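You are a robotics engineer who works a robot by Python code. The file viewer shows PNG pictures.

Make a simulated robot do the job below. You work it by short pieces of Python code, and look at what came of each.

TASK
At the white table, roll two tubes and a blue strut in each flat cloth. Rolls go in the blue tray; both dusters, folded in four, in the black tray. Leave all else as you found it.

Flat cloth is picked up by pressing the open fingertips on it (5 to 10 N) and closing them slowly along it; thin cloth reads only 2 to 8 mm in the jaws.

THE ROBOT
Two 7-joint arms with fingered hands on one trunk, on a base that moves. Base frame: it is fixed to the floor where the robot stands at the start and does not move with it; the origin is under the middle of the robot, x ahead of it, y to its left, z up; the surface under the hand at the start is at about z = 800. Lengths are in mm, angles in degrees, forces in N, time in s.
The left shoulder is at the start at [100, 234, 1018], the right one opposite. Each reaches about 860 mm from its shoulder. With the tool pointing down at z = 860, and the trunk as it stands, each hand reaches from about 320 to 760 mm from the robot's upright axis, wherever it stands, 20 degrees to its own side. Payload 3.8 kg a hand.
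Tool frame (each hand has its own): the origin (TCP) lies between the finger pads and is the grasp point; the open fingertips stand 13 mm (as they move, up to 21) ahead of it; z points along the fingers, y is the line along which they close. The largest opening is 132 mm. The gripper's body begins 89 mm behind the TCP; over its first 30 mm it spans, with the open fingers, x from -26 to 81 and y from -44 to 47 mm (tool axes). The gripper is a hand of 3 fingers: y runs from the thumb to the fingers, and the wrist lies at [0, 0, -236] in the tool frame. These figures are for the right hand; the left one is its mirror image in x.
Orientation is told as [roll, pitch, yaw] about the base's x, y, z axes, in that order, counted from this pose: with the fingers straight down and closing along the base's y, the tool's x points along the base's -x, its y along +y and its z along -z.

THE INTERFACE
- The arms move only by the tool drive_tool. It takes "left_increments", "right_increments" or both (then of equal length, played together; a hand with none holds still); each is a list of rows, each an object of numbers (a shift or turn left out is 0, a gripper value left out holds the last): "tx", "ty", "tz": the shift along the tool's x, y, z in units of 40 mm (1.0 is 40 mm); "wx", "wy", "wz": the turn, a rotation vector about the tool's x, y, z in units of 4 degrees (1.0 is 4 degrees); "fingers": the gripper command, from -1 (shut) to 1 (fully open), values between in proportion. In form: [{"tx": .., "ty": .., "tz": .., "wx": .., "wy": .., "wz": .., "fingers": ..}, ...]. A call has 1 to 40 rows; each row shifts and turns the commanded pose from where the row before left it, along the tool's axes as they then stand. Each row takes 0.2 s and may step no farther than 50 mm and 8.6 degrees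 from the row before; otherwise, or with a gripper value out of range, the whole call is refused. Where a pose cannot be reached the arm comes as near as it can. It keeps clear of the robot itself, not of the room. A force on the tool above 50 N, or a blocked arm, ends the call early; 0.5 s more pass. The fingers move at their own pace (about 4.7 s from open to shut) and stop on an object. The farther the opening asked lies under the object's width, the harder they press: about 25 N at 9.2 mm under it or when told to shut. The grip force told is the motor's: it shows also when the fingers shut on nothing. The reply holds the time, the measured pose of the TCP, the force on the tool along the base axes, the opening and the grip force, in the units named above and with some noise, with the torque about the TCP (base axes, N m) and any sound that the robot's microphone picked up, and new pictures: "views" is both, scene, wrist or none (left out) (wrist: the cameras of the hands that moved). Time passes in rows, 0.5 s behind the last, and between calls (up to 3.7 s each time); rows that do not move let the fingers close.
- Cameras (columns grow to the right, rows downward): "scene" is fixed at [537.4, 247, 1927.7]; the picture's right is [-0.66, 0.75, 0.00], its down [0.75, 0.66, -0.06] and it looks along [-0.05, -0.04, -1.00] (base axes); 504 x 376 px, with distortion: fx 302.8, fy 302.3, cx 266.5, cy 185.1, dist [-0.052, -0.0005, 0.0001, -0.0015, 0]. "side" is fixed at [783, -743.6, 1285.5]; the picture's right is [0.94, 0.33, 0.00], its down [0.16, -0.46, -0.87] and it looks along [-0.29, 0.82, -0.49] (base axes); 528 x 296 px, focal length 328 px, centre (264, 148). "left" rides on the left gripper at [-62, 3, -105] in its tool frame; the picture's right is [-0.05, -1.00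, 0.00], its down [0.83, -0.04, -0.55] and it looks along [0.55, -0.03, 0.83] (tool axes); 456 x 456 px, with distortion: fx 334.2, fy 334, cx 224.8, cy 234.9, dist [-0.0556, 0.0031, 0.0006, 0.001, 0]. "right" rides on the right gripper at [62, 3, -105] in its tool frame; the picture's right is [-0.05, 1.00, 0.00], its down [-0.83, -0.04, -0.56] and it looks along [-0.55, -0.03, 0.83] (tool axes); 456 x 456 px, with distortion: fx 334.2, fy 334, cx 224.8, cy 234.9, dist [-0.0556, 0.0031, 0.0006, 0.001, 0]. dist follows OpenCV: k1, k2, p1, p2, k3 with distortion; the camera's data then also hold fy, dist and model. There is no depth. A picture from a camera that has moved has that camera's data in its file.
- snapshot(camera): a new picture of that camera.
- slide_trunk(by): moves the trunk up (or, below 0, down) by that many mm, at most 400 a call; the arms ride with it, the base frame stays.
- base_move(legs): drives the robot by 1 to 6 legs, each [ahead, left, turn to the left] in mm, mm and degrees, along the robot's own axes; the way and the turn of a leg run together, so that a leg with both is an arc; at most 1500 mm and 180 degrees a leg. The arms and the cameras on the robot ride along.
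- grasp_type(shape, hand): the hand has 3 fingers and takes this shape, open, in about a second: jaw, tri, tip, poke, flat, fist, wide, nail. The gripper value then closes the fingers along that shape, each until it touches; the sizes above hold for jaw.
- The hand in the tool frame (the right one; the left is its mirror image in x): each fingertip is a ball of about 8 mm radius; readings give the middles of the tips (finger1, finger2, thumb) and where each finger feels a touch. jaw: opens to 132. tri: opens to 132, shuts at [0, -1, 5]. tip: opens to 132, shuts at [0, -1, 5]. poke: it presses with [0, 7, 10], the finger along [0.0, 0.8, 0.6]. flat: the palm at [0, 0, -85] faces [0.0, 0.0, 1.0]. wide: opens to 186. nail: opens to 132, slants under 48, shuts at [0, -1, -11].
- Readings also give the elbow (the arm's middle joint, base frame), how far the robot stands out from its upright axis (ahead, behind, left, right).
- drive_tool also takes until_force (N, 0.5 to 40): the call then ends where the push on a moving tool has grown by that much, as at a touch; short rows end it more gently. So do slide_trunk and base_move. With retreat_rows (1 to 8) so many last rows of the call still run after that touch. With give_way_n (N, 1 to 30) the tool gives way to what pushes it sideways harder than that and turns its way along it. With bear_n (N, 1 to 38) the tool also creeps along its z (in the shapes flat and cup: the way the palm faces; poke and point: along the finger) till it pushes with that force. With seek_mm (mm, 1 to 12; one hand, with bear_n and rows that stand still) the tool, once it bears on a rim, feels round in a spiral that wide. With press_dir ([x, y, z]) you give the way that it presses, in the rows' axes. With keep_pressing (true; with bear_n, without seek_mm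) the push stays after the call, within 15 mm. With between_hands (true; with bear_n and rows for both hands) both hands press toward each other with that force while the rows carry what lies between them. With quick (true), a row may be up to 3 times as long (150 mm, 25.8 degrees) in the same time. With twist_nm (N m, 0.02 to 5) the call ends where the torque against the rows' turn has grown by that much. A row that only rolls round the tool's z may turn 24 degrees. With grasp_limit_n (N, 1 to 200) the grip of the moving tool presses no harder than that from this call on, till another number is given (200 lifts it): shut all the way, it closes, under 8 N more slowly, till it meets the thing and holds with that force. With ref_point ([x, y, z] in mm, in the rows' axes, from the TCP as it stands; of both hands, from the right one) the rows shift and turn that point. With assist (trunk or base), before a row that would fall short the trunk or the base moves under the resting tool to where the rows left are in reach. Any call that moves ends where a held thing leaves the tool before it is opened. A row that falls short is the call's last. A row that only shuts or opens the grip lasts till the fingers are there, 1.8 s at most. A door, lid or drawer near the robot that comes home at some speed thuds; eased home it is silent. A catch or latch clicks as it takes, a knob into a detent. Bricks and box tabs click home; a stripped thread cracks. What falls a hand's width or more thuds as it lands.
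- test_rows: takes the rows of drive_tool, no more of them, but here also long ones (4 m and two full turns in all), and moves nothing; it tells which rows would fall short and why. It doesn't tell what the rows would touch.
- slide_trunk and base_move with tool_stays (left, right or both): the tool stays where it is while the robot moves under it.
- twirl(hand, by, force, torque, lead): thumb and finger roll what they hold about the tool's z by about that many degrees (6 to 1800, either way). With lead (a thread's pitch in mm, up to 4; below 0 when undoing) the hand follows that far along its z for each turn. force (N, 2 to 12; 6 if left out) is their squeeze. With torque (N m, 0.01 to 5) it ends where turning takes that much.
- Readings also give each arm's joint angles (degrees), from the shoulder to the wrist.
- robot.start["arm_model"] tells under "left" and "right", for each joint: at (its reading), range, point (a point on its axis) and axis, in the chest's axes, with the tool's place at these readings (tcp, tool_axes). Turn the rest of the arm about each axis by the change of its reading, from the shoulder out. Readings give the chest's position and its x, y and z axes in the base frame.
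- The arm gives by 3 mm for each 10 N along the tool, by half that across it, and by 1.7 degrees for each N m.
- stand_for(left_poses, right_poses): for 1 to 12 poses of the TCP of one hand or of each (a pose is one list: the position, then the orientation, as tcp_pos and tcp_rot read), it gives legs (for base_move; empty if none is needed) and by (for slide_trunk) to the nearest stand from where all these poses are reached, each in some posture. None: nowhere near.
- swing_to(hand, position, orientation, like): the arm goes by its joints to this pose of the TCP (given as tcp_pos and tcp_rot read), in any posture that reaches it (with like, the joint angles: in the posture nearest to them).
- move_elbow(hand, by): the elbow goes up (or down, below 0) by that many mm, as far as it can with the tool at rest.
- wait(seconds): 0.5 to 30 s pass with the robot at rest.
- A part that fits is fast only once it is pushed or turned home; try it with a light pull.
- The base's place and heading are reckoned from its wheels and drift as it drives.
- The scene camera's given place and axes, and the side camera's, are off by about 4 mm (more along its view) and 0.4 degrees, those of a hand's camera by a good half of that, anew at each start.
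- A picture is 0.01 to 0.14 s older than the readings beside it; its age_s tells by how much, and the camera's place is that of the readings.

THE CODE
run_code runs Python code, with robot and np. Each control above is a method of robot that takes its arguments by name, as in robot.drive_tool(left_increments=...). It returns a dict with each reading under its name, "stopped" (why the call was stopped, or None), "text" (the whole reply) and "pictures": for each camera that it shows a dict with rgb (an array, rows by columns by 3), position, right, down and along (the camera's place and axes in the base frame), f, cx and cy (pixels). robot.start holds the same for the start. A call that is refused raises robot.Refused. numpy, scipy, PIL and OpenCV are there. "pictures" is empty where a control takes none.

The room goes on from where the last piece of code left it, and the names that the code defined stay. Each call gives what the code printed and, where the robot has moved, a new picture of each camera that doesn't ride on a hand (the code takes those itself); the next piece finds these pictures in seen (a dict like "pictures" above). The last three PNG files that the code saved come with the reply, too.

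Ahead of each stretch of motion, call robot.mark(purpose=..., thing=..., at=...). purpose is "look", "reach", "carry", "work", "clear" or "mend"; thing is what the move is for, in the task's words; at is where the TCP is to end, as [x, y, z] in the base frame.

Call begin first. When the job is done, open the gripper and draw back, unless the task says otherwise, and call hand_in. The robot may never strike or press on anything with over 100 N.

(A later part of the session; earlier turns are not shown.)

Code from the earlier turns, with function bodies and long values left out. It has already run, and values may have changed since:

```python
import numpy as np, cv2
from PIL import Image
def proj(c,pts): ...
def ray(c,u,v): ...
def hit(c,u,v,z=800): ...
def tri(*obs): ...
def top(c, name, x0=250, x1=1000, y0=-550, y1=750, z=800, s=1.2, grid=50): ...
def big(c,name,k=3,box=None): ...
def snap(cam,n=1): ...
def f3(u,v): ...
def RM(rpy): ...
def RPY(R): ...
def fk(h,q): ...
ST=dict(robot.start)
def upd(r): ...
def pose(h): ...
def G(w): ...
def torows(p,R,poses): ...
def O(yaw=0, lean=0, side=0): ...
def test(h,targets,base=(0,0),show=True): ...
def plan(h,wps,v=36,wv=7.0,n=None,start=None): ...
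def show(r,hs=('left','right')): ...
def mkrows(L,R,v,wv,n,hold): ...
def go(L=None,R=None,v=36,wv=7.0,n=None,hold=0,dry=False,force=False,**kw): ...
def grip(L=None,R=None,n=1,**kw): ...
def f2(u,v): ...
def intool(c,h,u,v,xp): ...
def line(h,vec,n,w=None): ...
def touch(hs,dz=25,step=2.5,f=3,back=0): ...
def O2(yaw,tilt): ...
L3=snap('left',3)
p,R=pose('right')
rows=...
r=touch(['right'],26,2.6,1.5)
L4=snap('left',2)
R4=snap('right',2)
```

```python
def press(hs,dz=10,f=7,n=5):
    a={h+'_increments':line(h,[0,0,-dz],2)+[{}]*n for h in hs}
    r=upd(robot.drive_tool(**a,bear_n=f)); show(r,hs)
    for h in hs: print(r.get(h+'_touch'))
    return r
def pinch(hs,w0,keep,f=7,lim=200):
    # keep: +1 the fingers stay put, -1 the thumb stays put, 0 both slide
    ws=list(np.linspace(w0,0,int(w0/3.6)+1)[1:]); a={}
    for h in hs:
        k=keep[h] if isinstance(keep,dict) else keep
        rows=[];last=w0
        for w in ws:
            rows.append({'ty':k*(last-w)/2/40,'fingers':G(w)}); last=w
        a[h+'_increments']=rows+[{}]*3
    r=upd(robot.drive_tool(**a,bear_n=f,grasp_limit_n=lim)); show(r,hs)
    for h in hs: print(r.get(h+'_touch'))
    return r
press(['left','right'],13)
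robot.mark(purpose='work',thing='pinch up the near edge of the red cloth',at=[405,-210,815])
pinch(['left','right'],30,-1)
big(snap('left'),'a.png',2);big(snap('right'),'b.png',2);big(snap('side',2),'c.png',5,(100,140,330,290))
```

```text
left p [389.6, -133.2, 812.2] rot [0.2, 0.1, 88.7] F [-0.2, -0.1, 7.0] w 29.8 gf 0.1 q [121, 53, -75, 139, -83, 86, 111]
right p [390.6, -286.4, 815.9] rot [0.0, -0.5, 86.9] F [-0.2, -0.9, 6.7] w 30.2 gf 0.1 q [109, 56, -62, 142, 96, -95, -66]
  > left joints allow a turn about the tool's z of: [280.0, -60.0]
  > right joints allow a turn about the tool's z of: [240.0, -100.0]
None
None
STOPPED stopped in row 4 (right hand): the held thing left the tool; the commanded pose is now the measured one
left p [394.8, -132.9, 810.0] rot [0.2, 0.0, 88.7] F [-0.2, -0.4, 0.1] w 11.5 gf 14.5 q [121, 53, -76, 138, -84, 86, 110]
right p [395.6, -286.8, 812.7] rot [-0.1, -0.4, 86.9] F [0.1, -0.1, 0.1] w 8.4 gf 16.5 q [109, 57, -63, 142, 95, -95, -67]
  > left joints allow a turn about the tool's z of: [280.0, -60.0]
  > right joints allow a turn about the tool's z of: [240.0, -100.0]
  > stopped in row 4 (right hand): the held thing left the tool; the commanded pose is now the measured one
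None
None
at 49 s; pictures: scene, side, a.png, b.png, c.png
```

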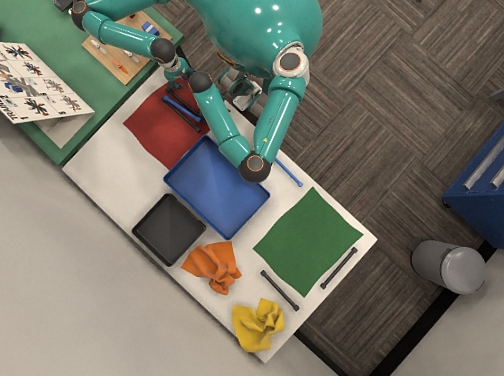

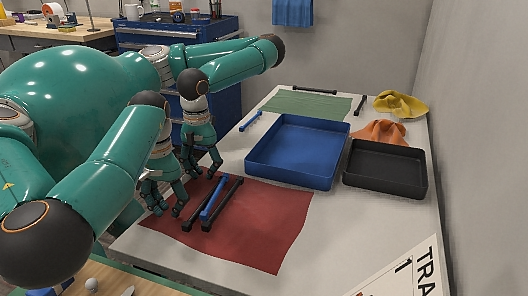

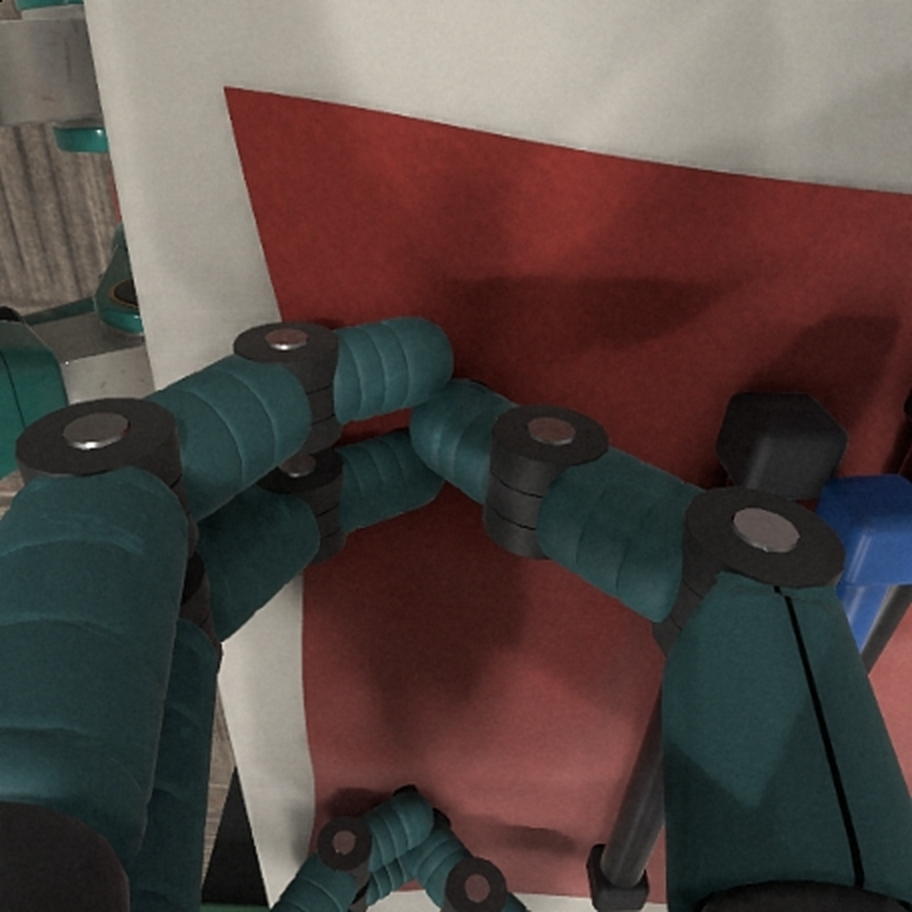

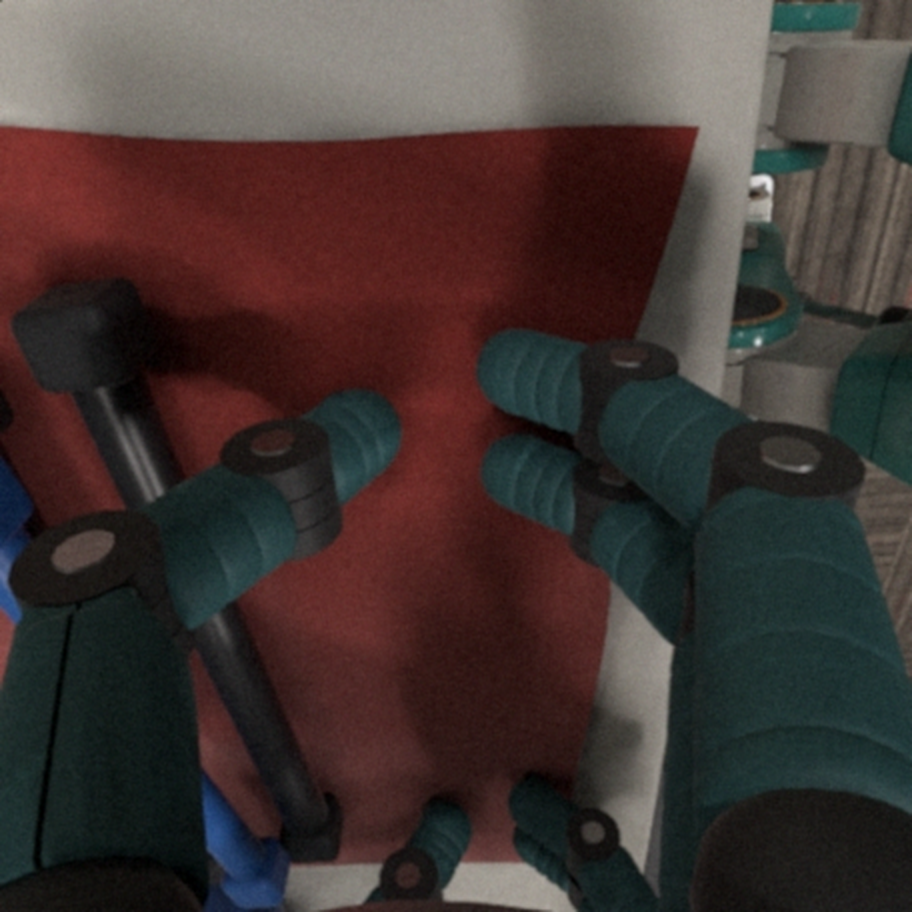

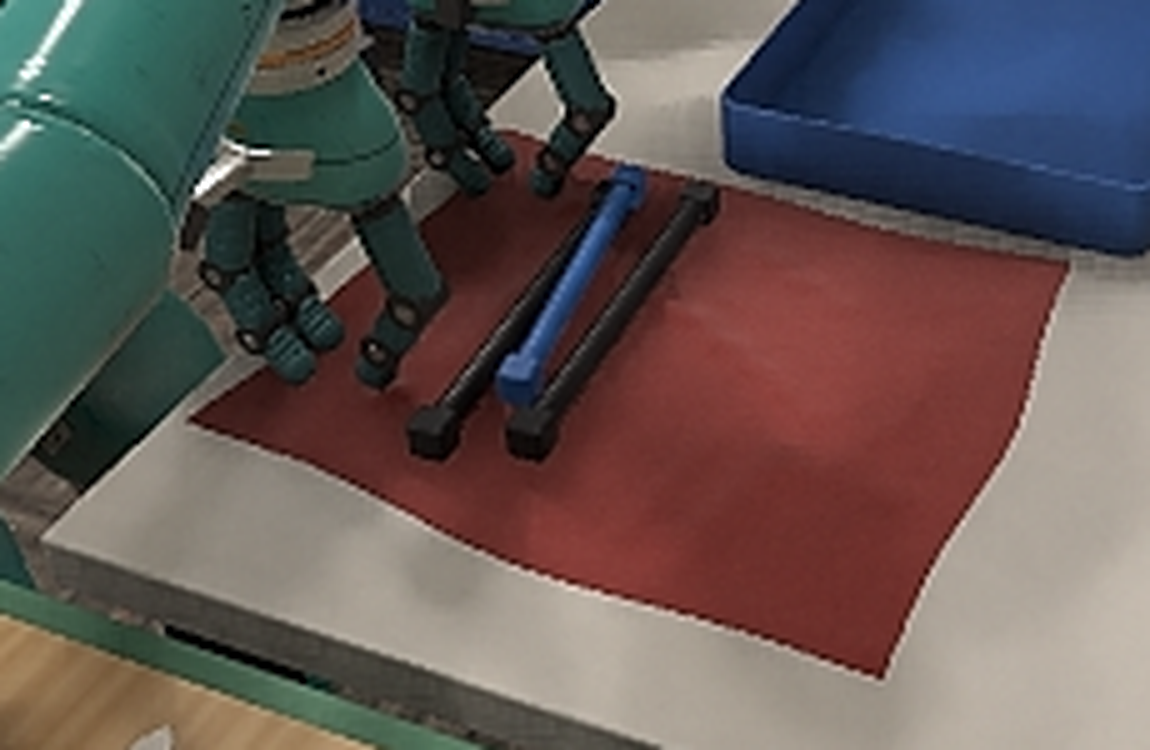

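```python
print(ST['text'])
L4=snap('left',2);R4=snap('right',2)
big(L4,'a.png',2);big(R4,'b.png',2);big(snap('side',2),'c.png',5,(100,140,330,290))
```

```text
time_s: 47.3
left_tcp_pos: [394.8, -132.9, 810.0]
left_tcp_rot: [0.2, 0.0, 88.7]
left_wrist_force: [-0.2, -0.4, 0.1]
left_wrist_torque: [0.06, -0.03, 0.0]
left_width: 11.5
left_gripper_force: 14.5
left_shape: jaw
left_fingertips: [[-12.6, 9.1, 2.5], [13.3, 9.8, 3.1], [-0.4, -7.6, 0.6]]
left_joint angles: [120.9, 53.1, -75.6, 138.3, -83.9, 85.6, 110.5]
left_elbow: [477.9, 154.1, 1065.9]
right_tcp_pos: [395.6, -286.8, 812.7]
right_tcp_rot: [-0.1, -0.4, 86.9]
right_wrist_force: [0.1, -0.1, 0.1]
right_wrist_torque: [0.01, 0.02, -0.01]
right_width: 8.4
right_gripper_force: 16.5
right_shape: jaw
right_fingertips: [[13.0, 4.8, 0.8], [-11.0, 5.1, 2.1], [-1.0, -3.6, -0.5]]
right_joint angles: [108.8, 56.7, -62.7, 141.9, 95.0, -95.0, -66.9]
right_elbow: [469.0, -577.0, 1019.0]
left joints allow a turn about the tool's z of: [280.0, -60.0]
right joints allow a turn about the tool's z of: [240.0, -100.0]
trunk travel left (down, up): [-319.0, 163.0]
robot x, y, heading: [78.6, -196.0, 0.5]
stands out: [460.0, 280.0, 410.0, 450.0]
chest position: [131.9, -195.9, 1018.9]
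chest axes: [[0.8539, 0.0028, -0.5204], [-0.0033, 1.0, 0.0], [0.5204, 0.0017, 0.8539]]
stopped in row 4 (right hand): the held thing left the tool; the commanded pose is now the measured one
at 49 s; pictures: a.png, b.png, c.png
```

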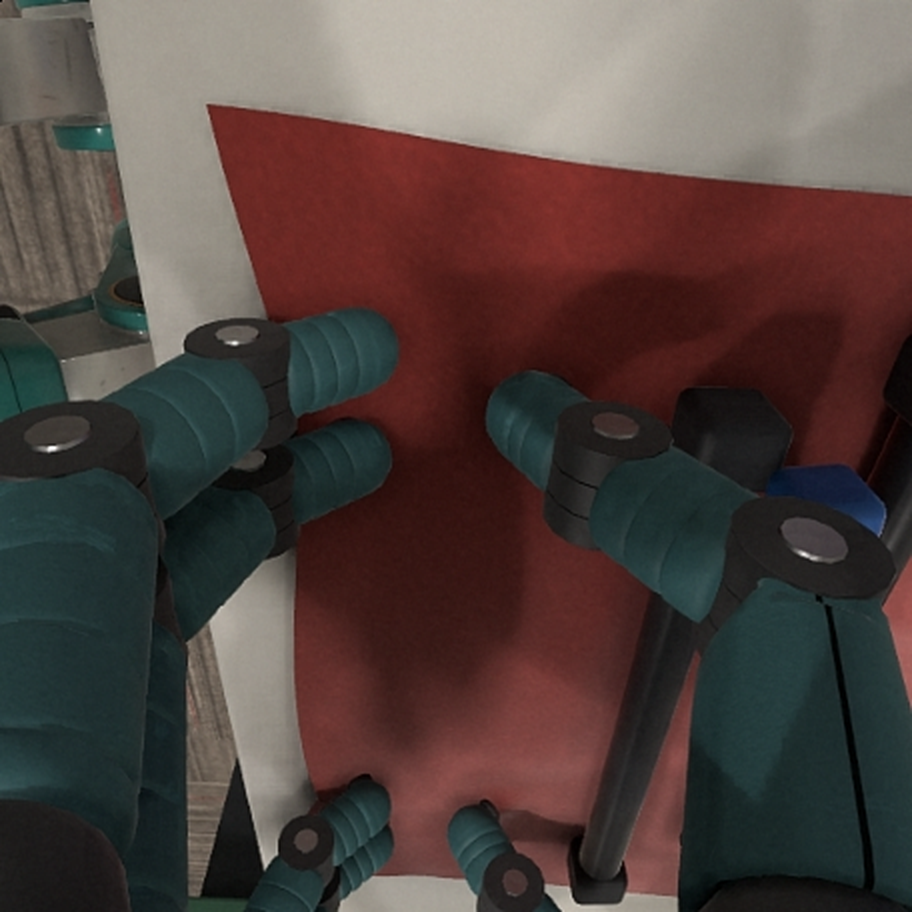

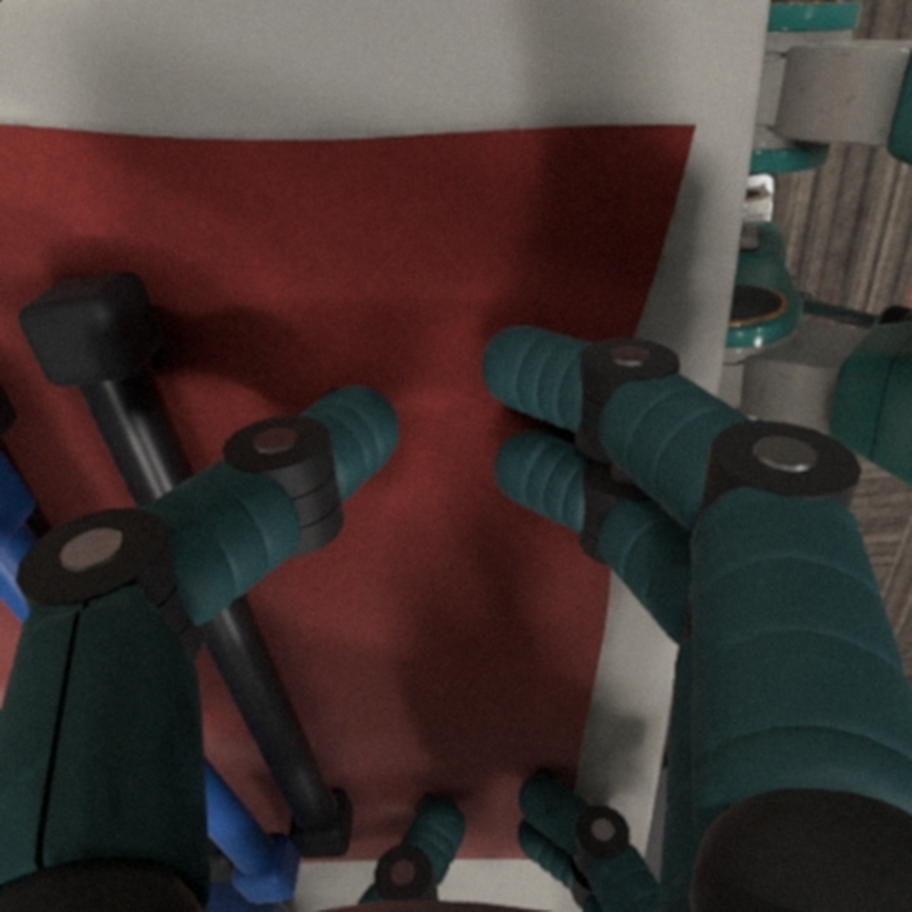

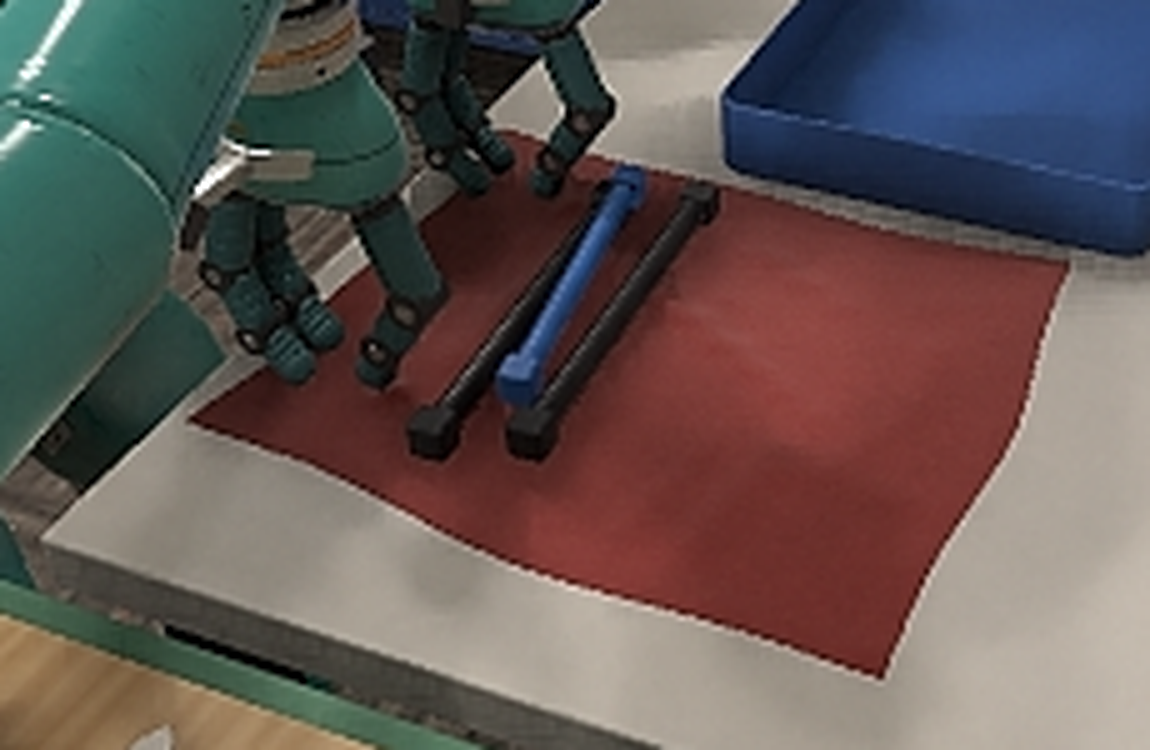

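```python
r=upd(robot.wait(seconds=0.5)); show(r); print(r['left_fingertips'],r['right_fingertips'],r.get('left_touch'),r.get('right_touch'))
L4=snap('left',2);R4=snap('right',2)
top(L4,'a.png',330,520,-380,-40,798,3,20); top(R4,'b.png',330,520,-380,-40,803,3,20)
S1=snap('scene',4); top(S1,'c.png',700,1000,130,640,810,3,0)
```

```text
left p [394.2, -133.2, 810.8] rot [0.1, 0.0, 88.7] F [-0.2, -0.5, 1.4] w 15.3 gf 4.2 q [121, 53, -76, 138, -84, 86, 110]
right p [395.3, -286.2, 816.6] rot [-0.1, -0.6, 86.9] F [-1.0, -0.6, 10.1] w 13.4 gf 0.1 q [109, 57, -62, 142, 96, -95, -67]
[[-11.9, 12.7, 3.6], [12.2, 13.1, 3.7], [-0.4, -12.2, 2.2]] [[11.6, 16.5, 5.6], [-12.0, 16.9, 6.1], [-0.5, -17.9, 4.5]] None [[15.7, 14.5, 15.1], None, None]
at 50 s; pictures: scene, side, a.png, b.png, c.png
```

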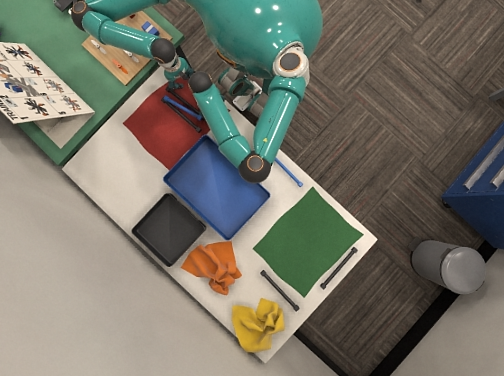

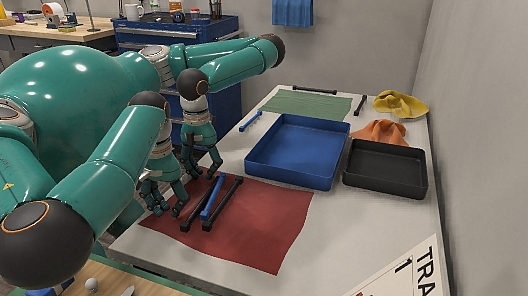

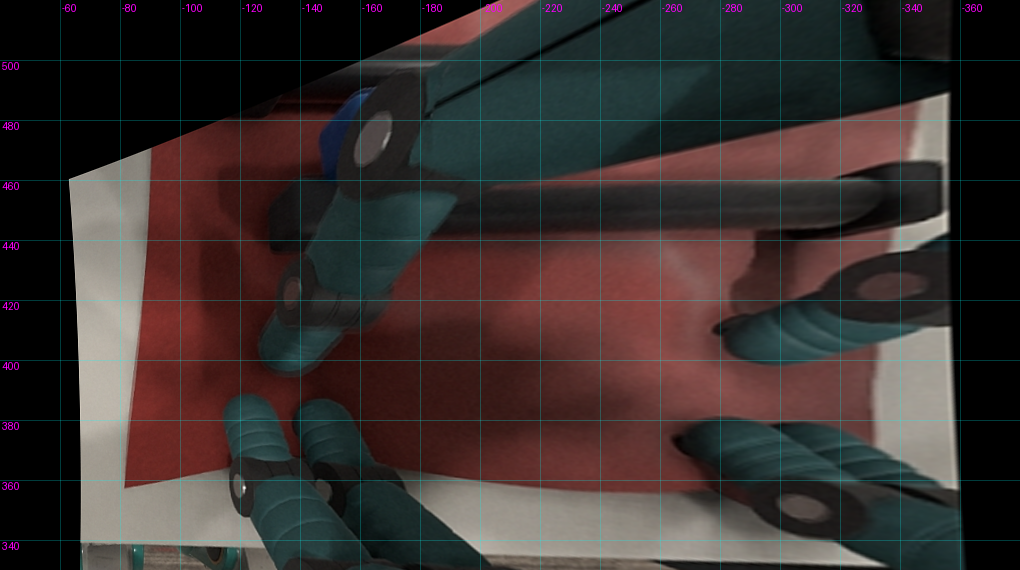

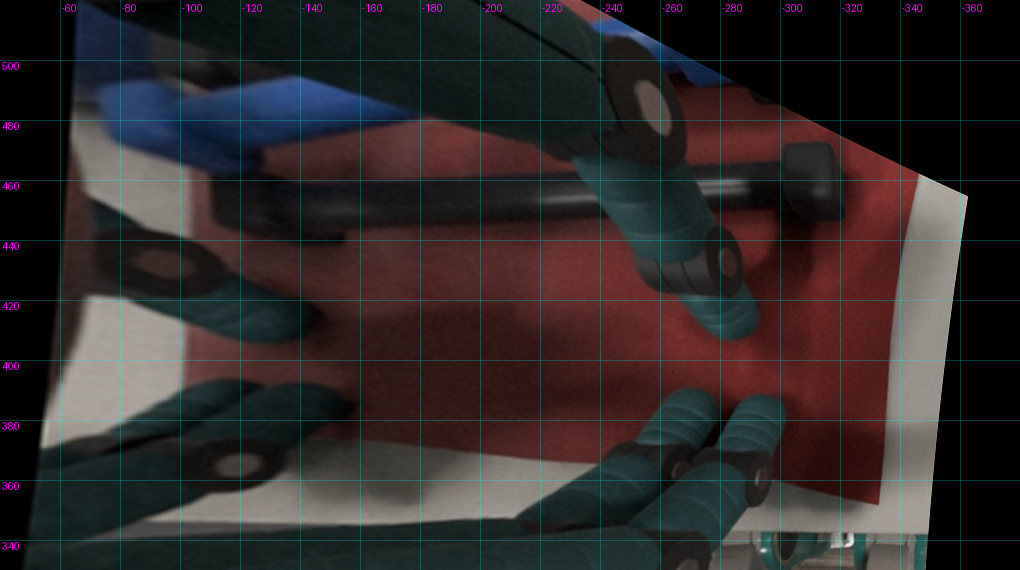

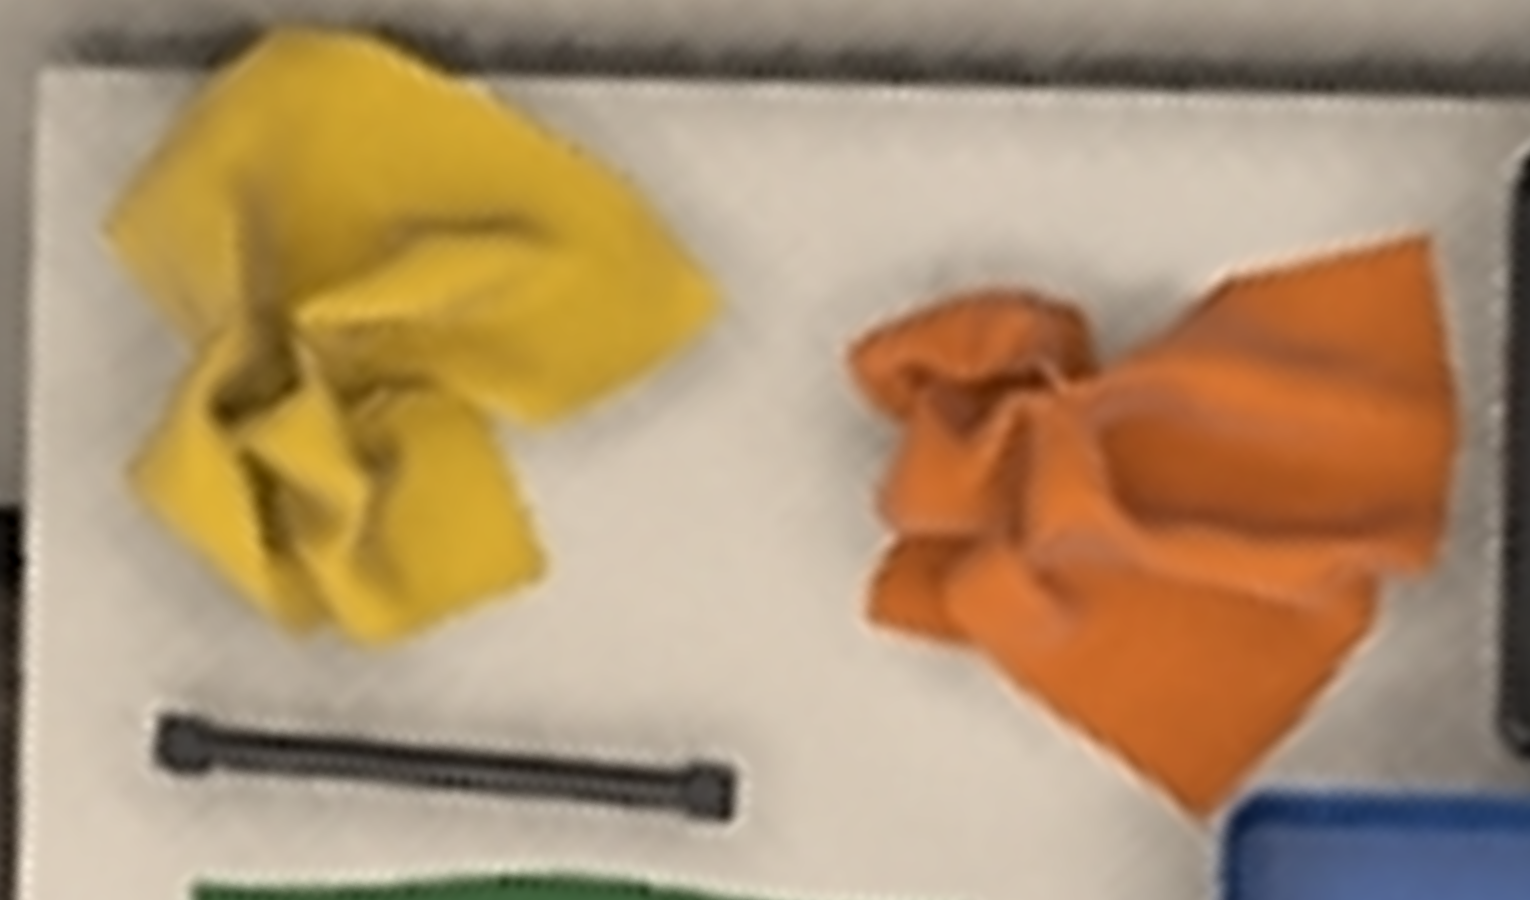

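```python
robot.mark(purpose='mend',thing='near edge of the red cloth, after the slipped pinch',at=[398,-210,835])
go(L=[([394,-133,822],O2(89,0),None),([396,-133,834],O2(89,0),52)],R=[([395,-286,827],O2(87,0),None),([398,-286,838],O2(87,0),52)],n=4,hold=4)
L4=snap('left',2);R4=snap('right',2)
big(L4,'a.png',2);big(R4,'b.png',2);big(snap('side',2),'c.png',5,(100,140,330,290))
print(ST['left_fingertips'],ST['right_fingertips'])
```

```text
left p [396.6, -132.5, 832.8] rot [0.1, 0.0, 88.8] F [-0.2, -0.4, -0.1] w 52.5 gf 0.1 q [123, 54, -73, 138, -80, 87, 110]
right p [398.1, -286.7, 834.5] rot [-0.1, 0.2, 86.9] F [0.0, 0.0, -0.4] w 52.3 gf 0.0 q [112, 57, -60, 141, 99, -96, -67]
  > left joints allow a turn about the tool's z of: [280.0, -60.0]
  > right joints allow a turn about the tool's z of: [240.0, -100.0]
[[-12.8, 33.8, 5.5], [12.9, 34.2, 4.7], [0.0, -34.7, 3.6]] [[12.0, 33.3, 5.7], [-11.9, 33.1, 5.4], [0.4, -34.9, 3.4]]
at 52 s; pictures: scene, side, a.png, b.png, c.png
```

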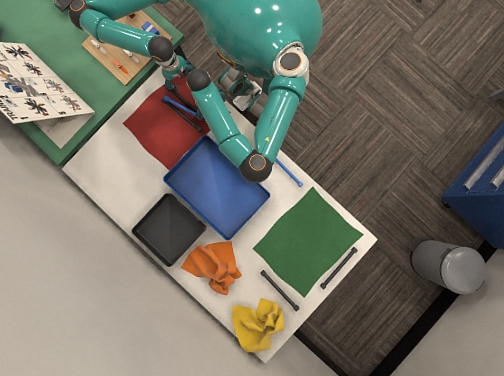

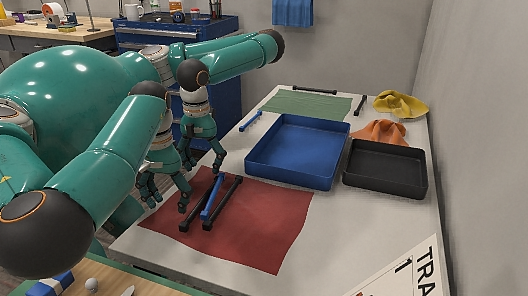

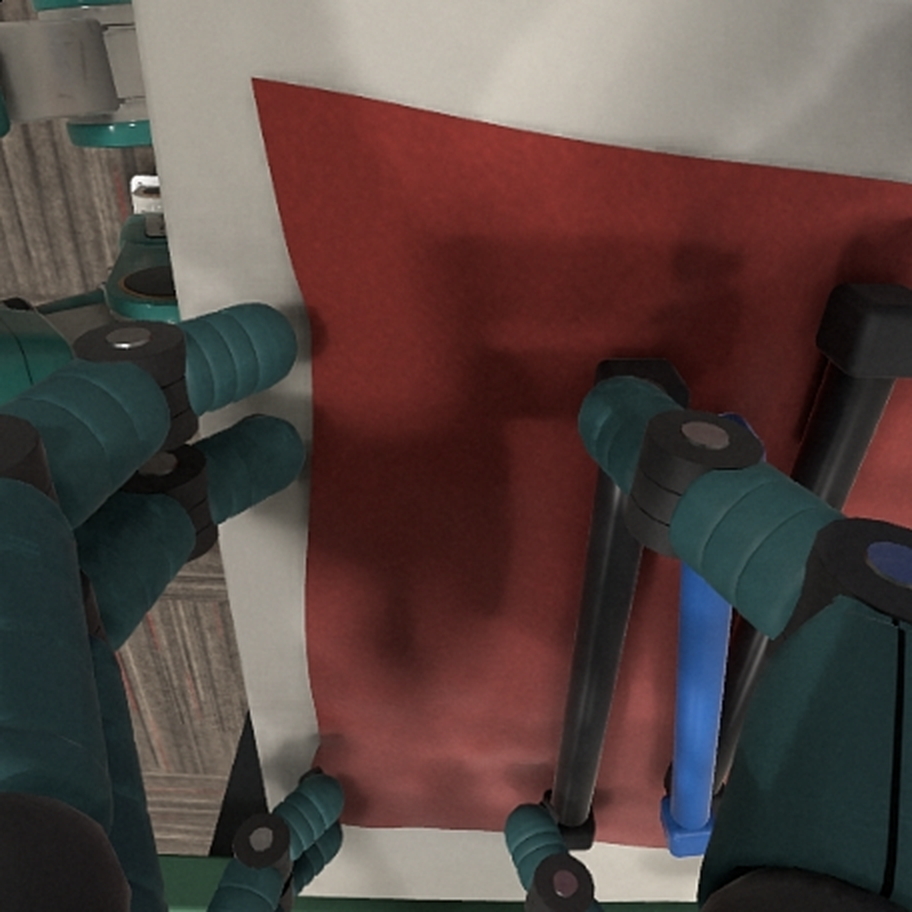

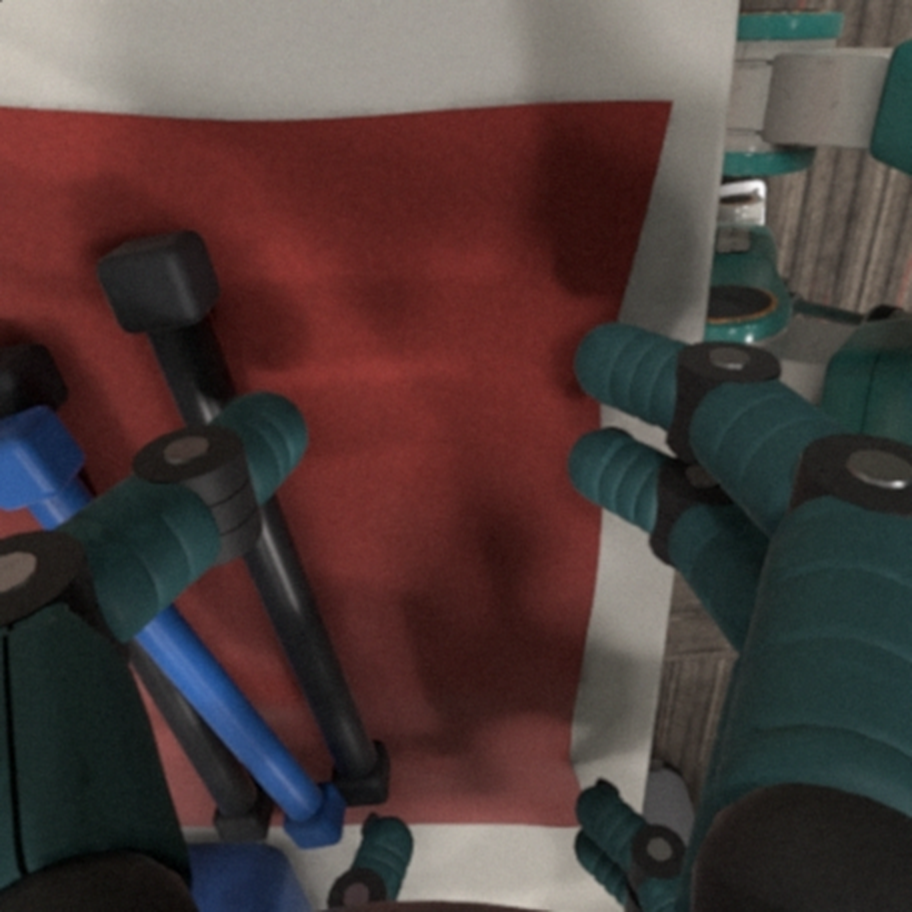

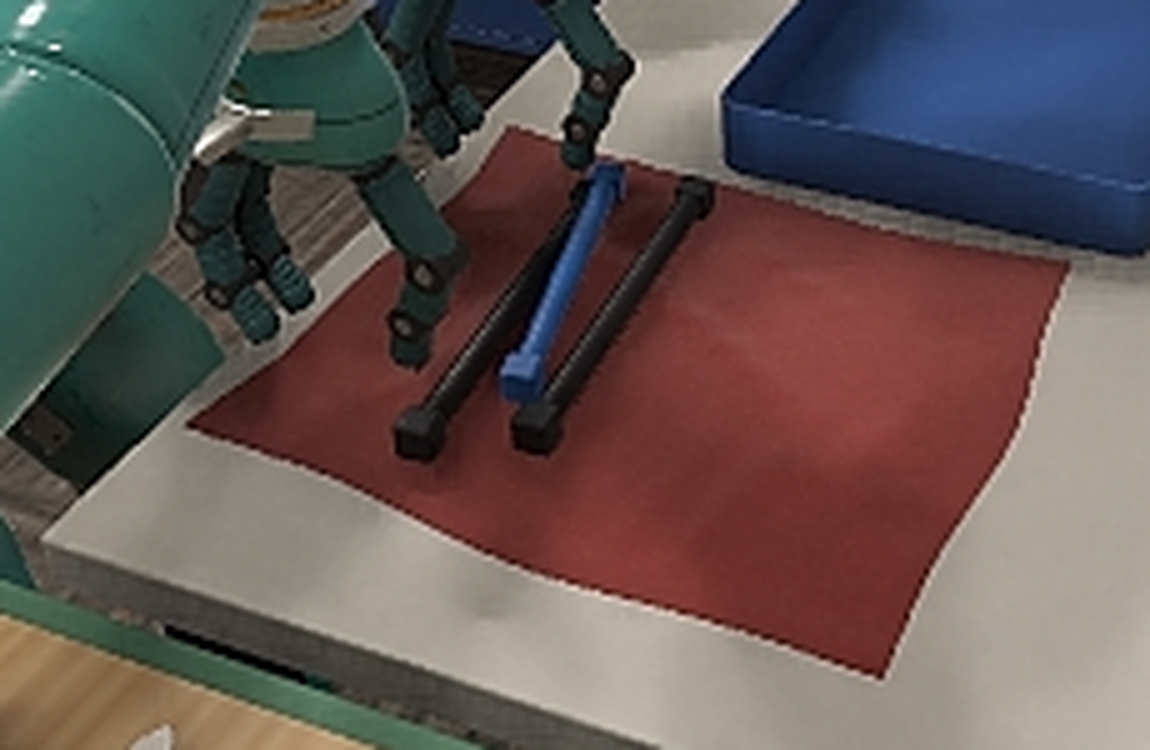

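```python
SD2=snap('side',3)
def fs(u,v,k=5,o=(100,140)): return ((u+.5)/k-.5+o[0],(v+.5)/k-.5+o[1])
def pt(name,*obs):
    p,e=tri(*obs); print(name,p.round(1),np.round(e,1)); return p
pt('near tube R cap',(R4,*f2(160,283)),(SD2,*fs(418,435)))
pt('near tube R cap',(R4,*f2(160,283)),(L4,*f2(570,830)))
pt('near tube L cap',(R4,*f2(360,775)),(L4,*f2(643,395)))
pt('far tube L cap',(R4,*f2(243,817)),(L4,*f2(868,330)))
pt('far tube L cap',(SD2,*fs(692,198)),(L4,*f2(868,330)))
pt('strut L cap',(R4,*f2(313,817)),(SD2,*fs(607,180)))
pt('strut R cap',(R4,*f2(35,460)),(L4,*f2(688,832)))
pt('strut R cap',(R4,*f2(35,460)),(SD2,*fs(520,378)))
pt('corner R',(R4,*f2(672,101)),(SD2,*fs(186,426)))
pt('corner L',(L4,*f2(252,77)),(SD2,*fs(510,126)))
pt('far tube R cap',(R4,*f2(25,385)),(SD2,*fs(537,428)))
S1=snap('scene',4); top(S1,'c.png',330,720,-400,-60,800,3,20)
```

```text
near tube R cap [ 453.1 -314.1  809. ] [0.3 0.3]
near tube R cap [ 449.1 -314.9  809.8] [3. 3.]
near tube L cap [ 442.9 -138.   804.2] [2.9 2.9]
far tube L cap [ 488.9 -120.4  806.4] [4. 4.]
far tube L cap [ 488.  -117.5  806.2] [4. 4.]
strut L cap [ 457.6 -142.3  825. ] [2.7 2.7]
strut R cap [ 481.3 -286.8  825.1] [2.1 2.1]
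strut R cap [ 485.7 -284.4  824. ] [1. 1.]
corner R [ 352.  -335.2  801.7] [0.1 0.1]
corner L [362.1 -76.6 801.2] [2.3 2.3]
far tube R cap [ 495.4 -292.4  804.9] [2.1 2.1]
at 52 s; pictures: c.png
```

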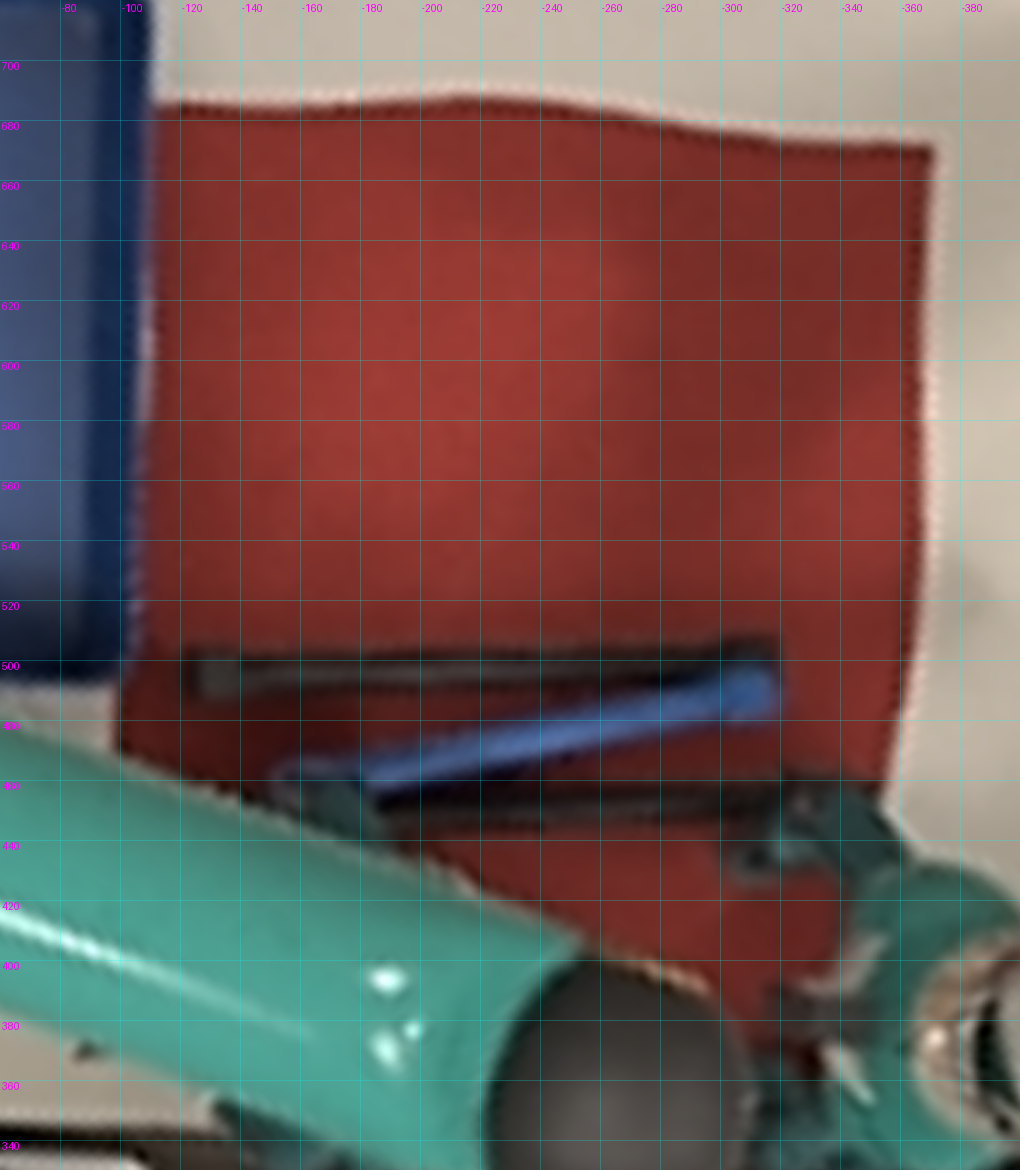

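```python
def info(r,h): print('   tips',r[h+'_fingertips'],'touch',r.get(h+'_touch'),'t',r['time_s'])
robot.mark(purpose='reach',thing='near edge of the red cloth',at=[398,-283,816])
go(R=[([398,-283,824],O2(87,0),45)],n=2)
r=press(['right'],5,6,5); info(r,'right')
A=[snap('left'),snap('right')]
r=upd(robot.drive_tool(right_increments=[{'fingers':G(41)},{},{},{'fingers':G(37)},{},{}],bear_n=6,grasp_limit_n=200)); show(r,['right']); info(r,'right')
B=[snap('left'),snap('right')]
def sheet(cs,name,k=2,boxes=None):
    ims=[]
    for i,c in enumerate(cs):
        I=Image.fromarray(c['rgb'])
        if boxes and boxes[i]: I=I.crop(boxes[i])
        ims.append(I.resize((int(I.width*k),int(I.height*k)),Image.LANCZOS))
    W=sum(i.width for i in ims);H=max(i.height for i in ims);O_=Image.new('RGB',(W,H));x=0
    for i in ims: O_.paste(i,(x,0));x+=i.width
    O_.save(name)
sheet([A[1],B[1]],'a.png',1.7); sheet([A[0],B[0]],'b.png',4,[(120,330,330,456)]*2)
```

```text
right p [398.6, -282.9, 823.8] rot [0.1, 0.0, 87.3] F [-0.3, 0.2, -0.4] w 44.1 gf 0.0 q [110, 56, -62, 140, 97, -96, -68]
  > right joints allow a turn about the tool's z of: [240.0, -100.0]
right p [398.7, -282.9, 816.1] rot [0.1, 0.0, 87.3] F [0.3, -1.2, 7.8] w 43.5 gf 0.1 q [109, 56, -62, 140, 96, -96, -68]
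  > right joints allow a turn about the tool's z of: [240.0, -100.0]
None
   tips [[11.8, 30.1, 4.7], [-11.6, 30.4, 4.9], [-0.5, -31.2, 5.3]] touch None t 54.9
STOPPED stopped in row 3 (right hand): the held thing left the tool; the commanded pose is now the measured one
right p [398.1, -282.5, 816.2] rot [0.2, 0.0, 87.2] F [0.6, -0.1, 3.3] w 42.0 gf 0.1 q [109, 56, -62, 140, 96, -96, -67]
  > right joints allow a turn about the tool's z of: [240.0, -100.0]
  > stopped in row 3 (right hand): the held thing left the tool; the commanded pose is now the measured one
   tips [[11.7, 29.2, 4.8], [-11.9, 29.5, 5.3], [0.3, -28.5, 4.6]] touch None t 56.2
at 56 s; pictures: scene, side, a.png, b.png
```

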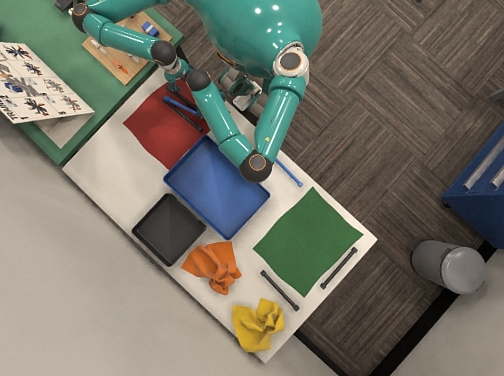

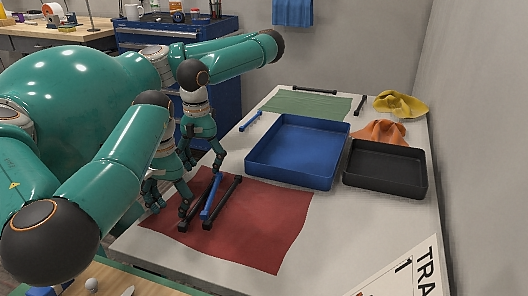

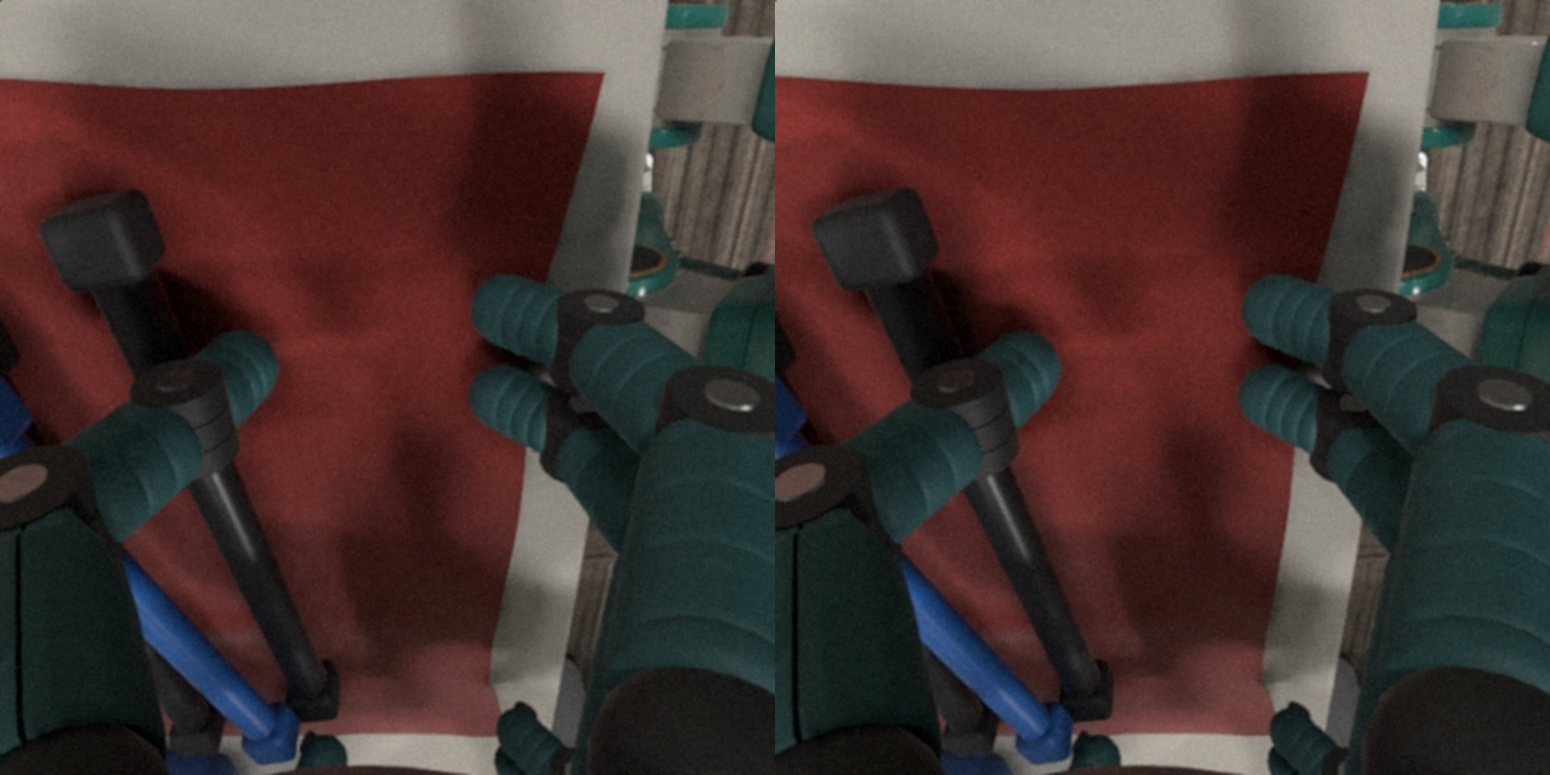

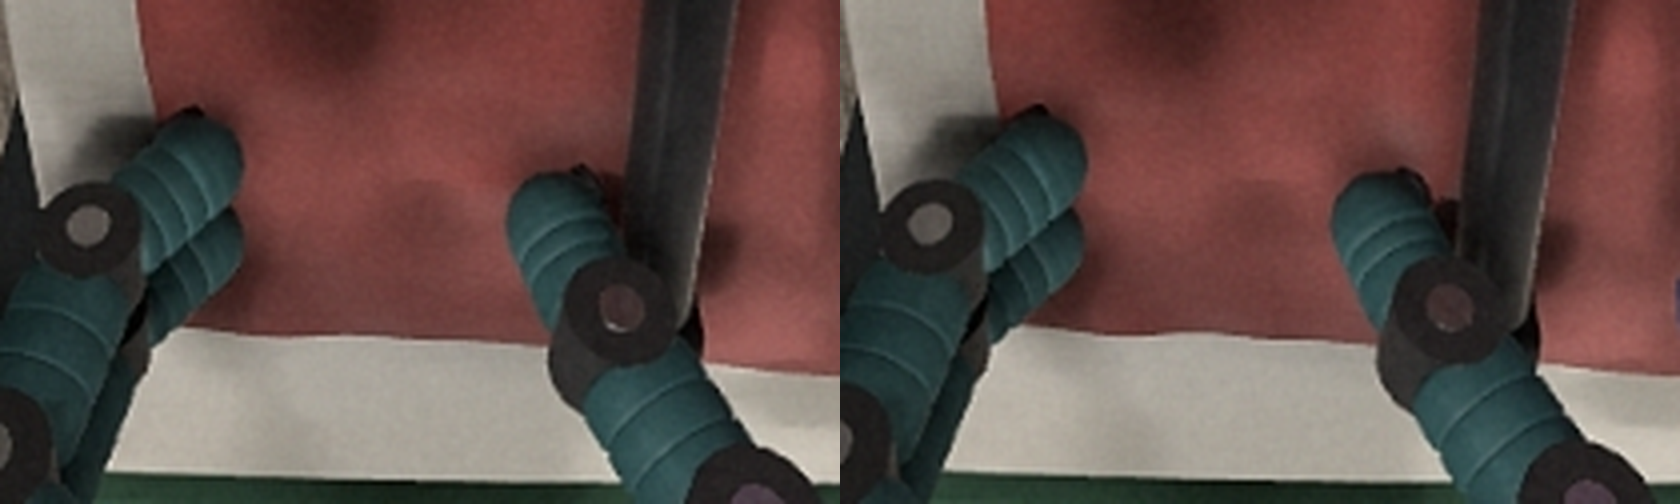

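```python
robot.mark(purpose='work',thing='pinch up the near edge of the red cloth',at=[415,-283,815])
rows=[{'fingers':-1,'ty':-2.4/40}]*8+[{}]*4
r=upd(robot.drive_tool(right_increments=rows,bear_n=6)); show(r,['right']); info(r,'right')
B=[snap('left'),snap('right')]
sheet(B,'a.png',1.7); big(snap('side',2),'c.png',5,(100,140,330,290))
```

```text
right p [417.6, -283.4, 816.8] rot [0.0, -0.1, 87.2] F [0.8, 0.4, 2.8] w 0.0 gf 24.8 q [109, 57, -62, 137, 95, -96, -72]
  > right joints allow a turn about the tool's z of: [240.0, -100.0]
   tips [[12.1, 4.2, 5.8], [-11.9, 8.0, 5.3], [0.1, -4.6, 5.3]] touch [None, None, [0.1, -6.6, 14.9]] t 59.1
at 59 s; pictures: scene, side, a.png, c.png
```

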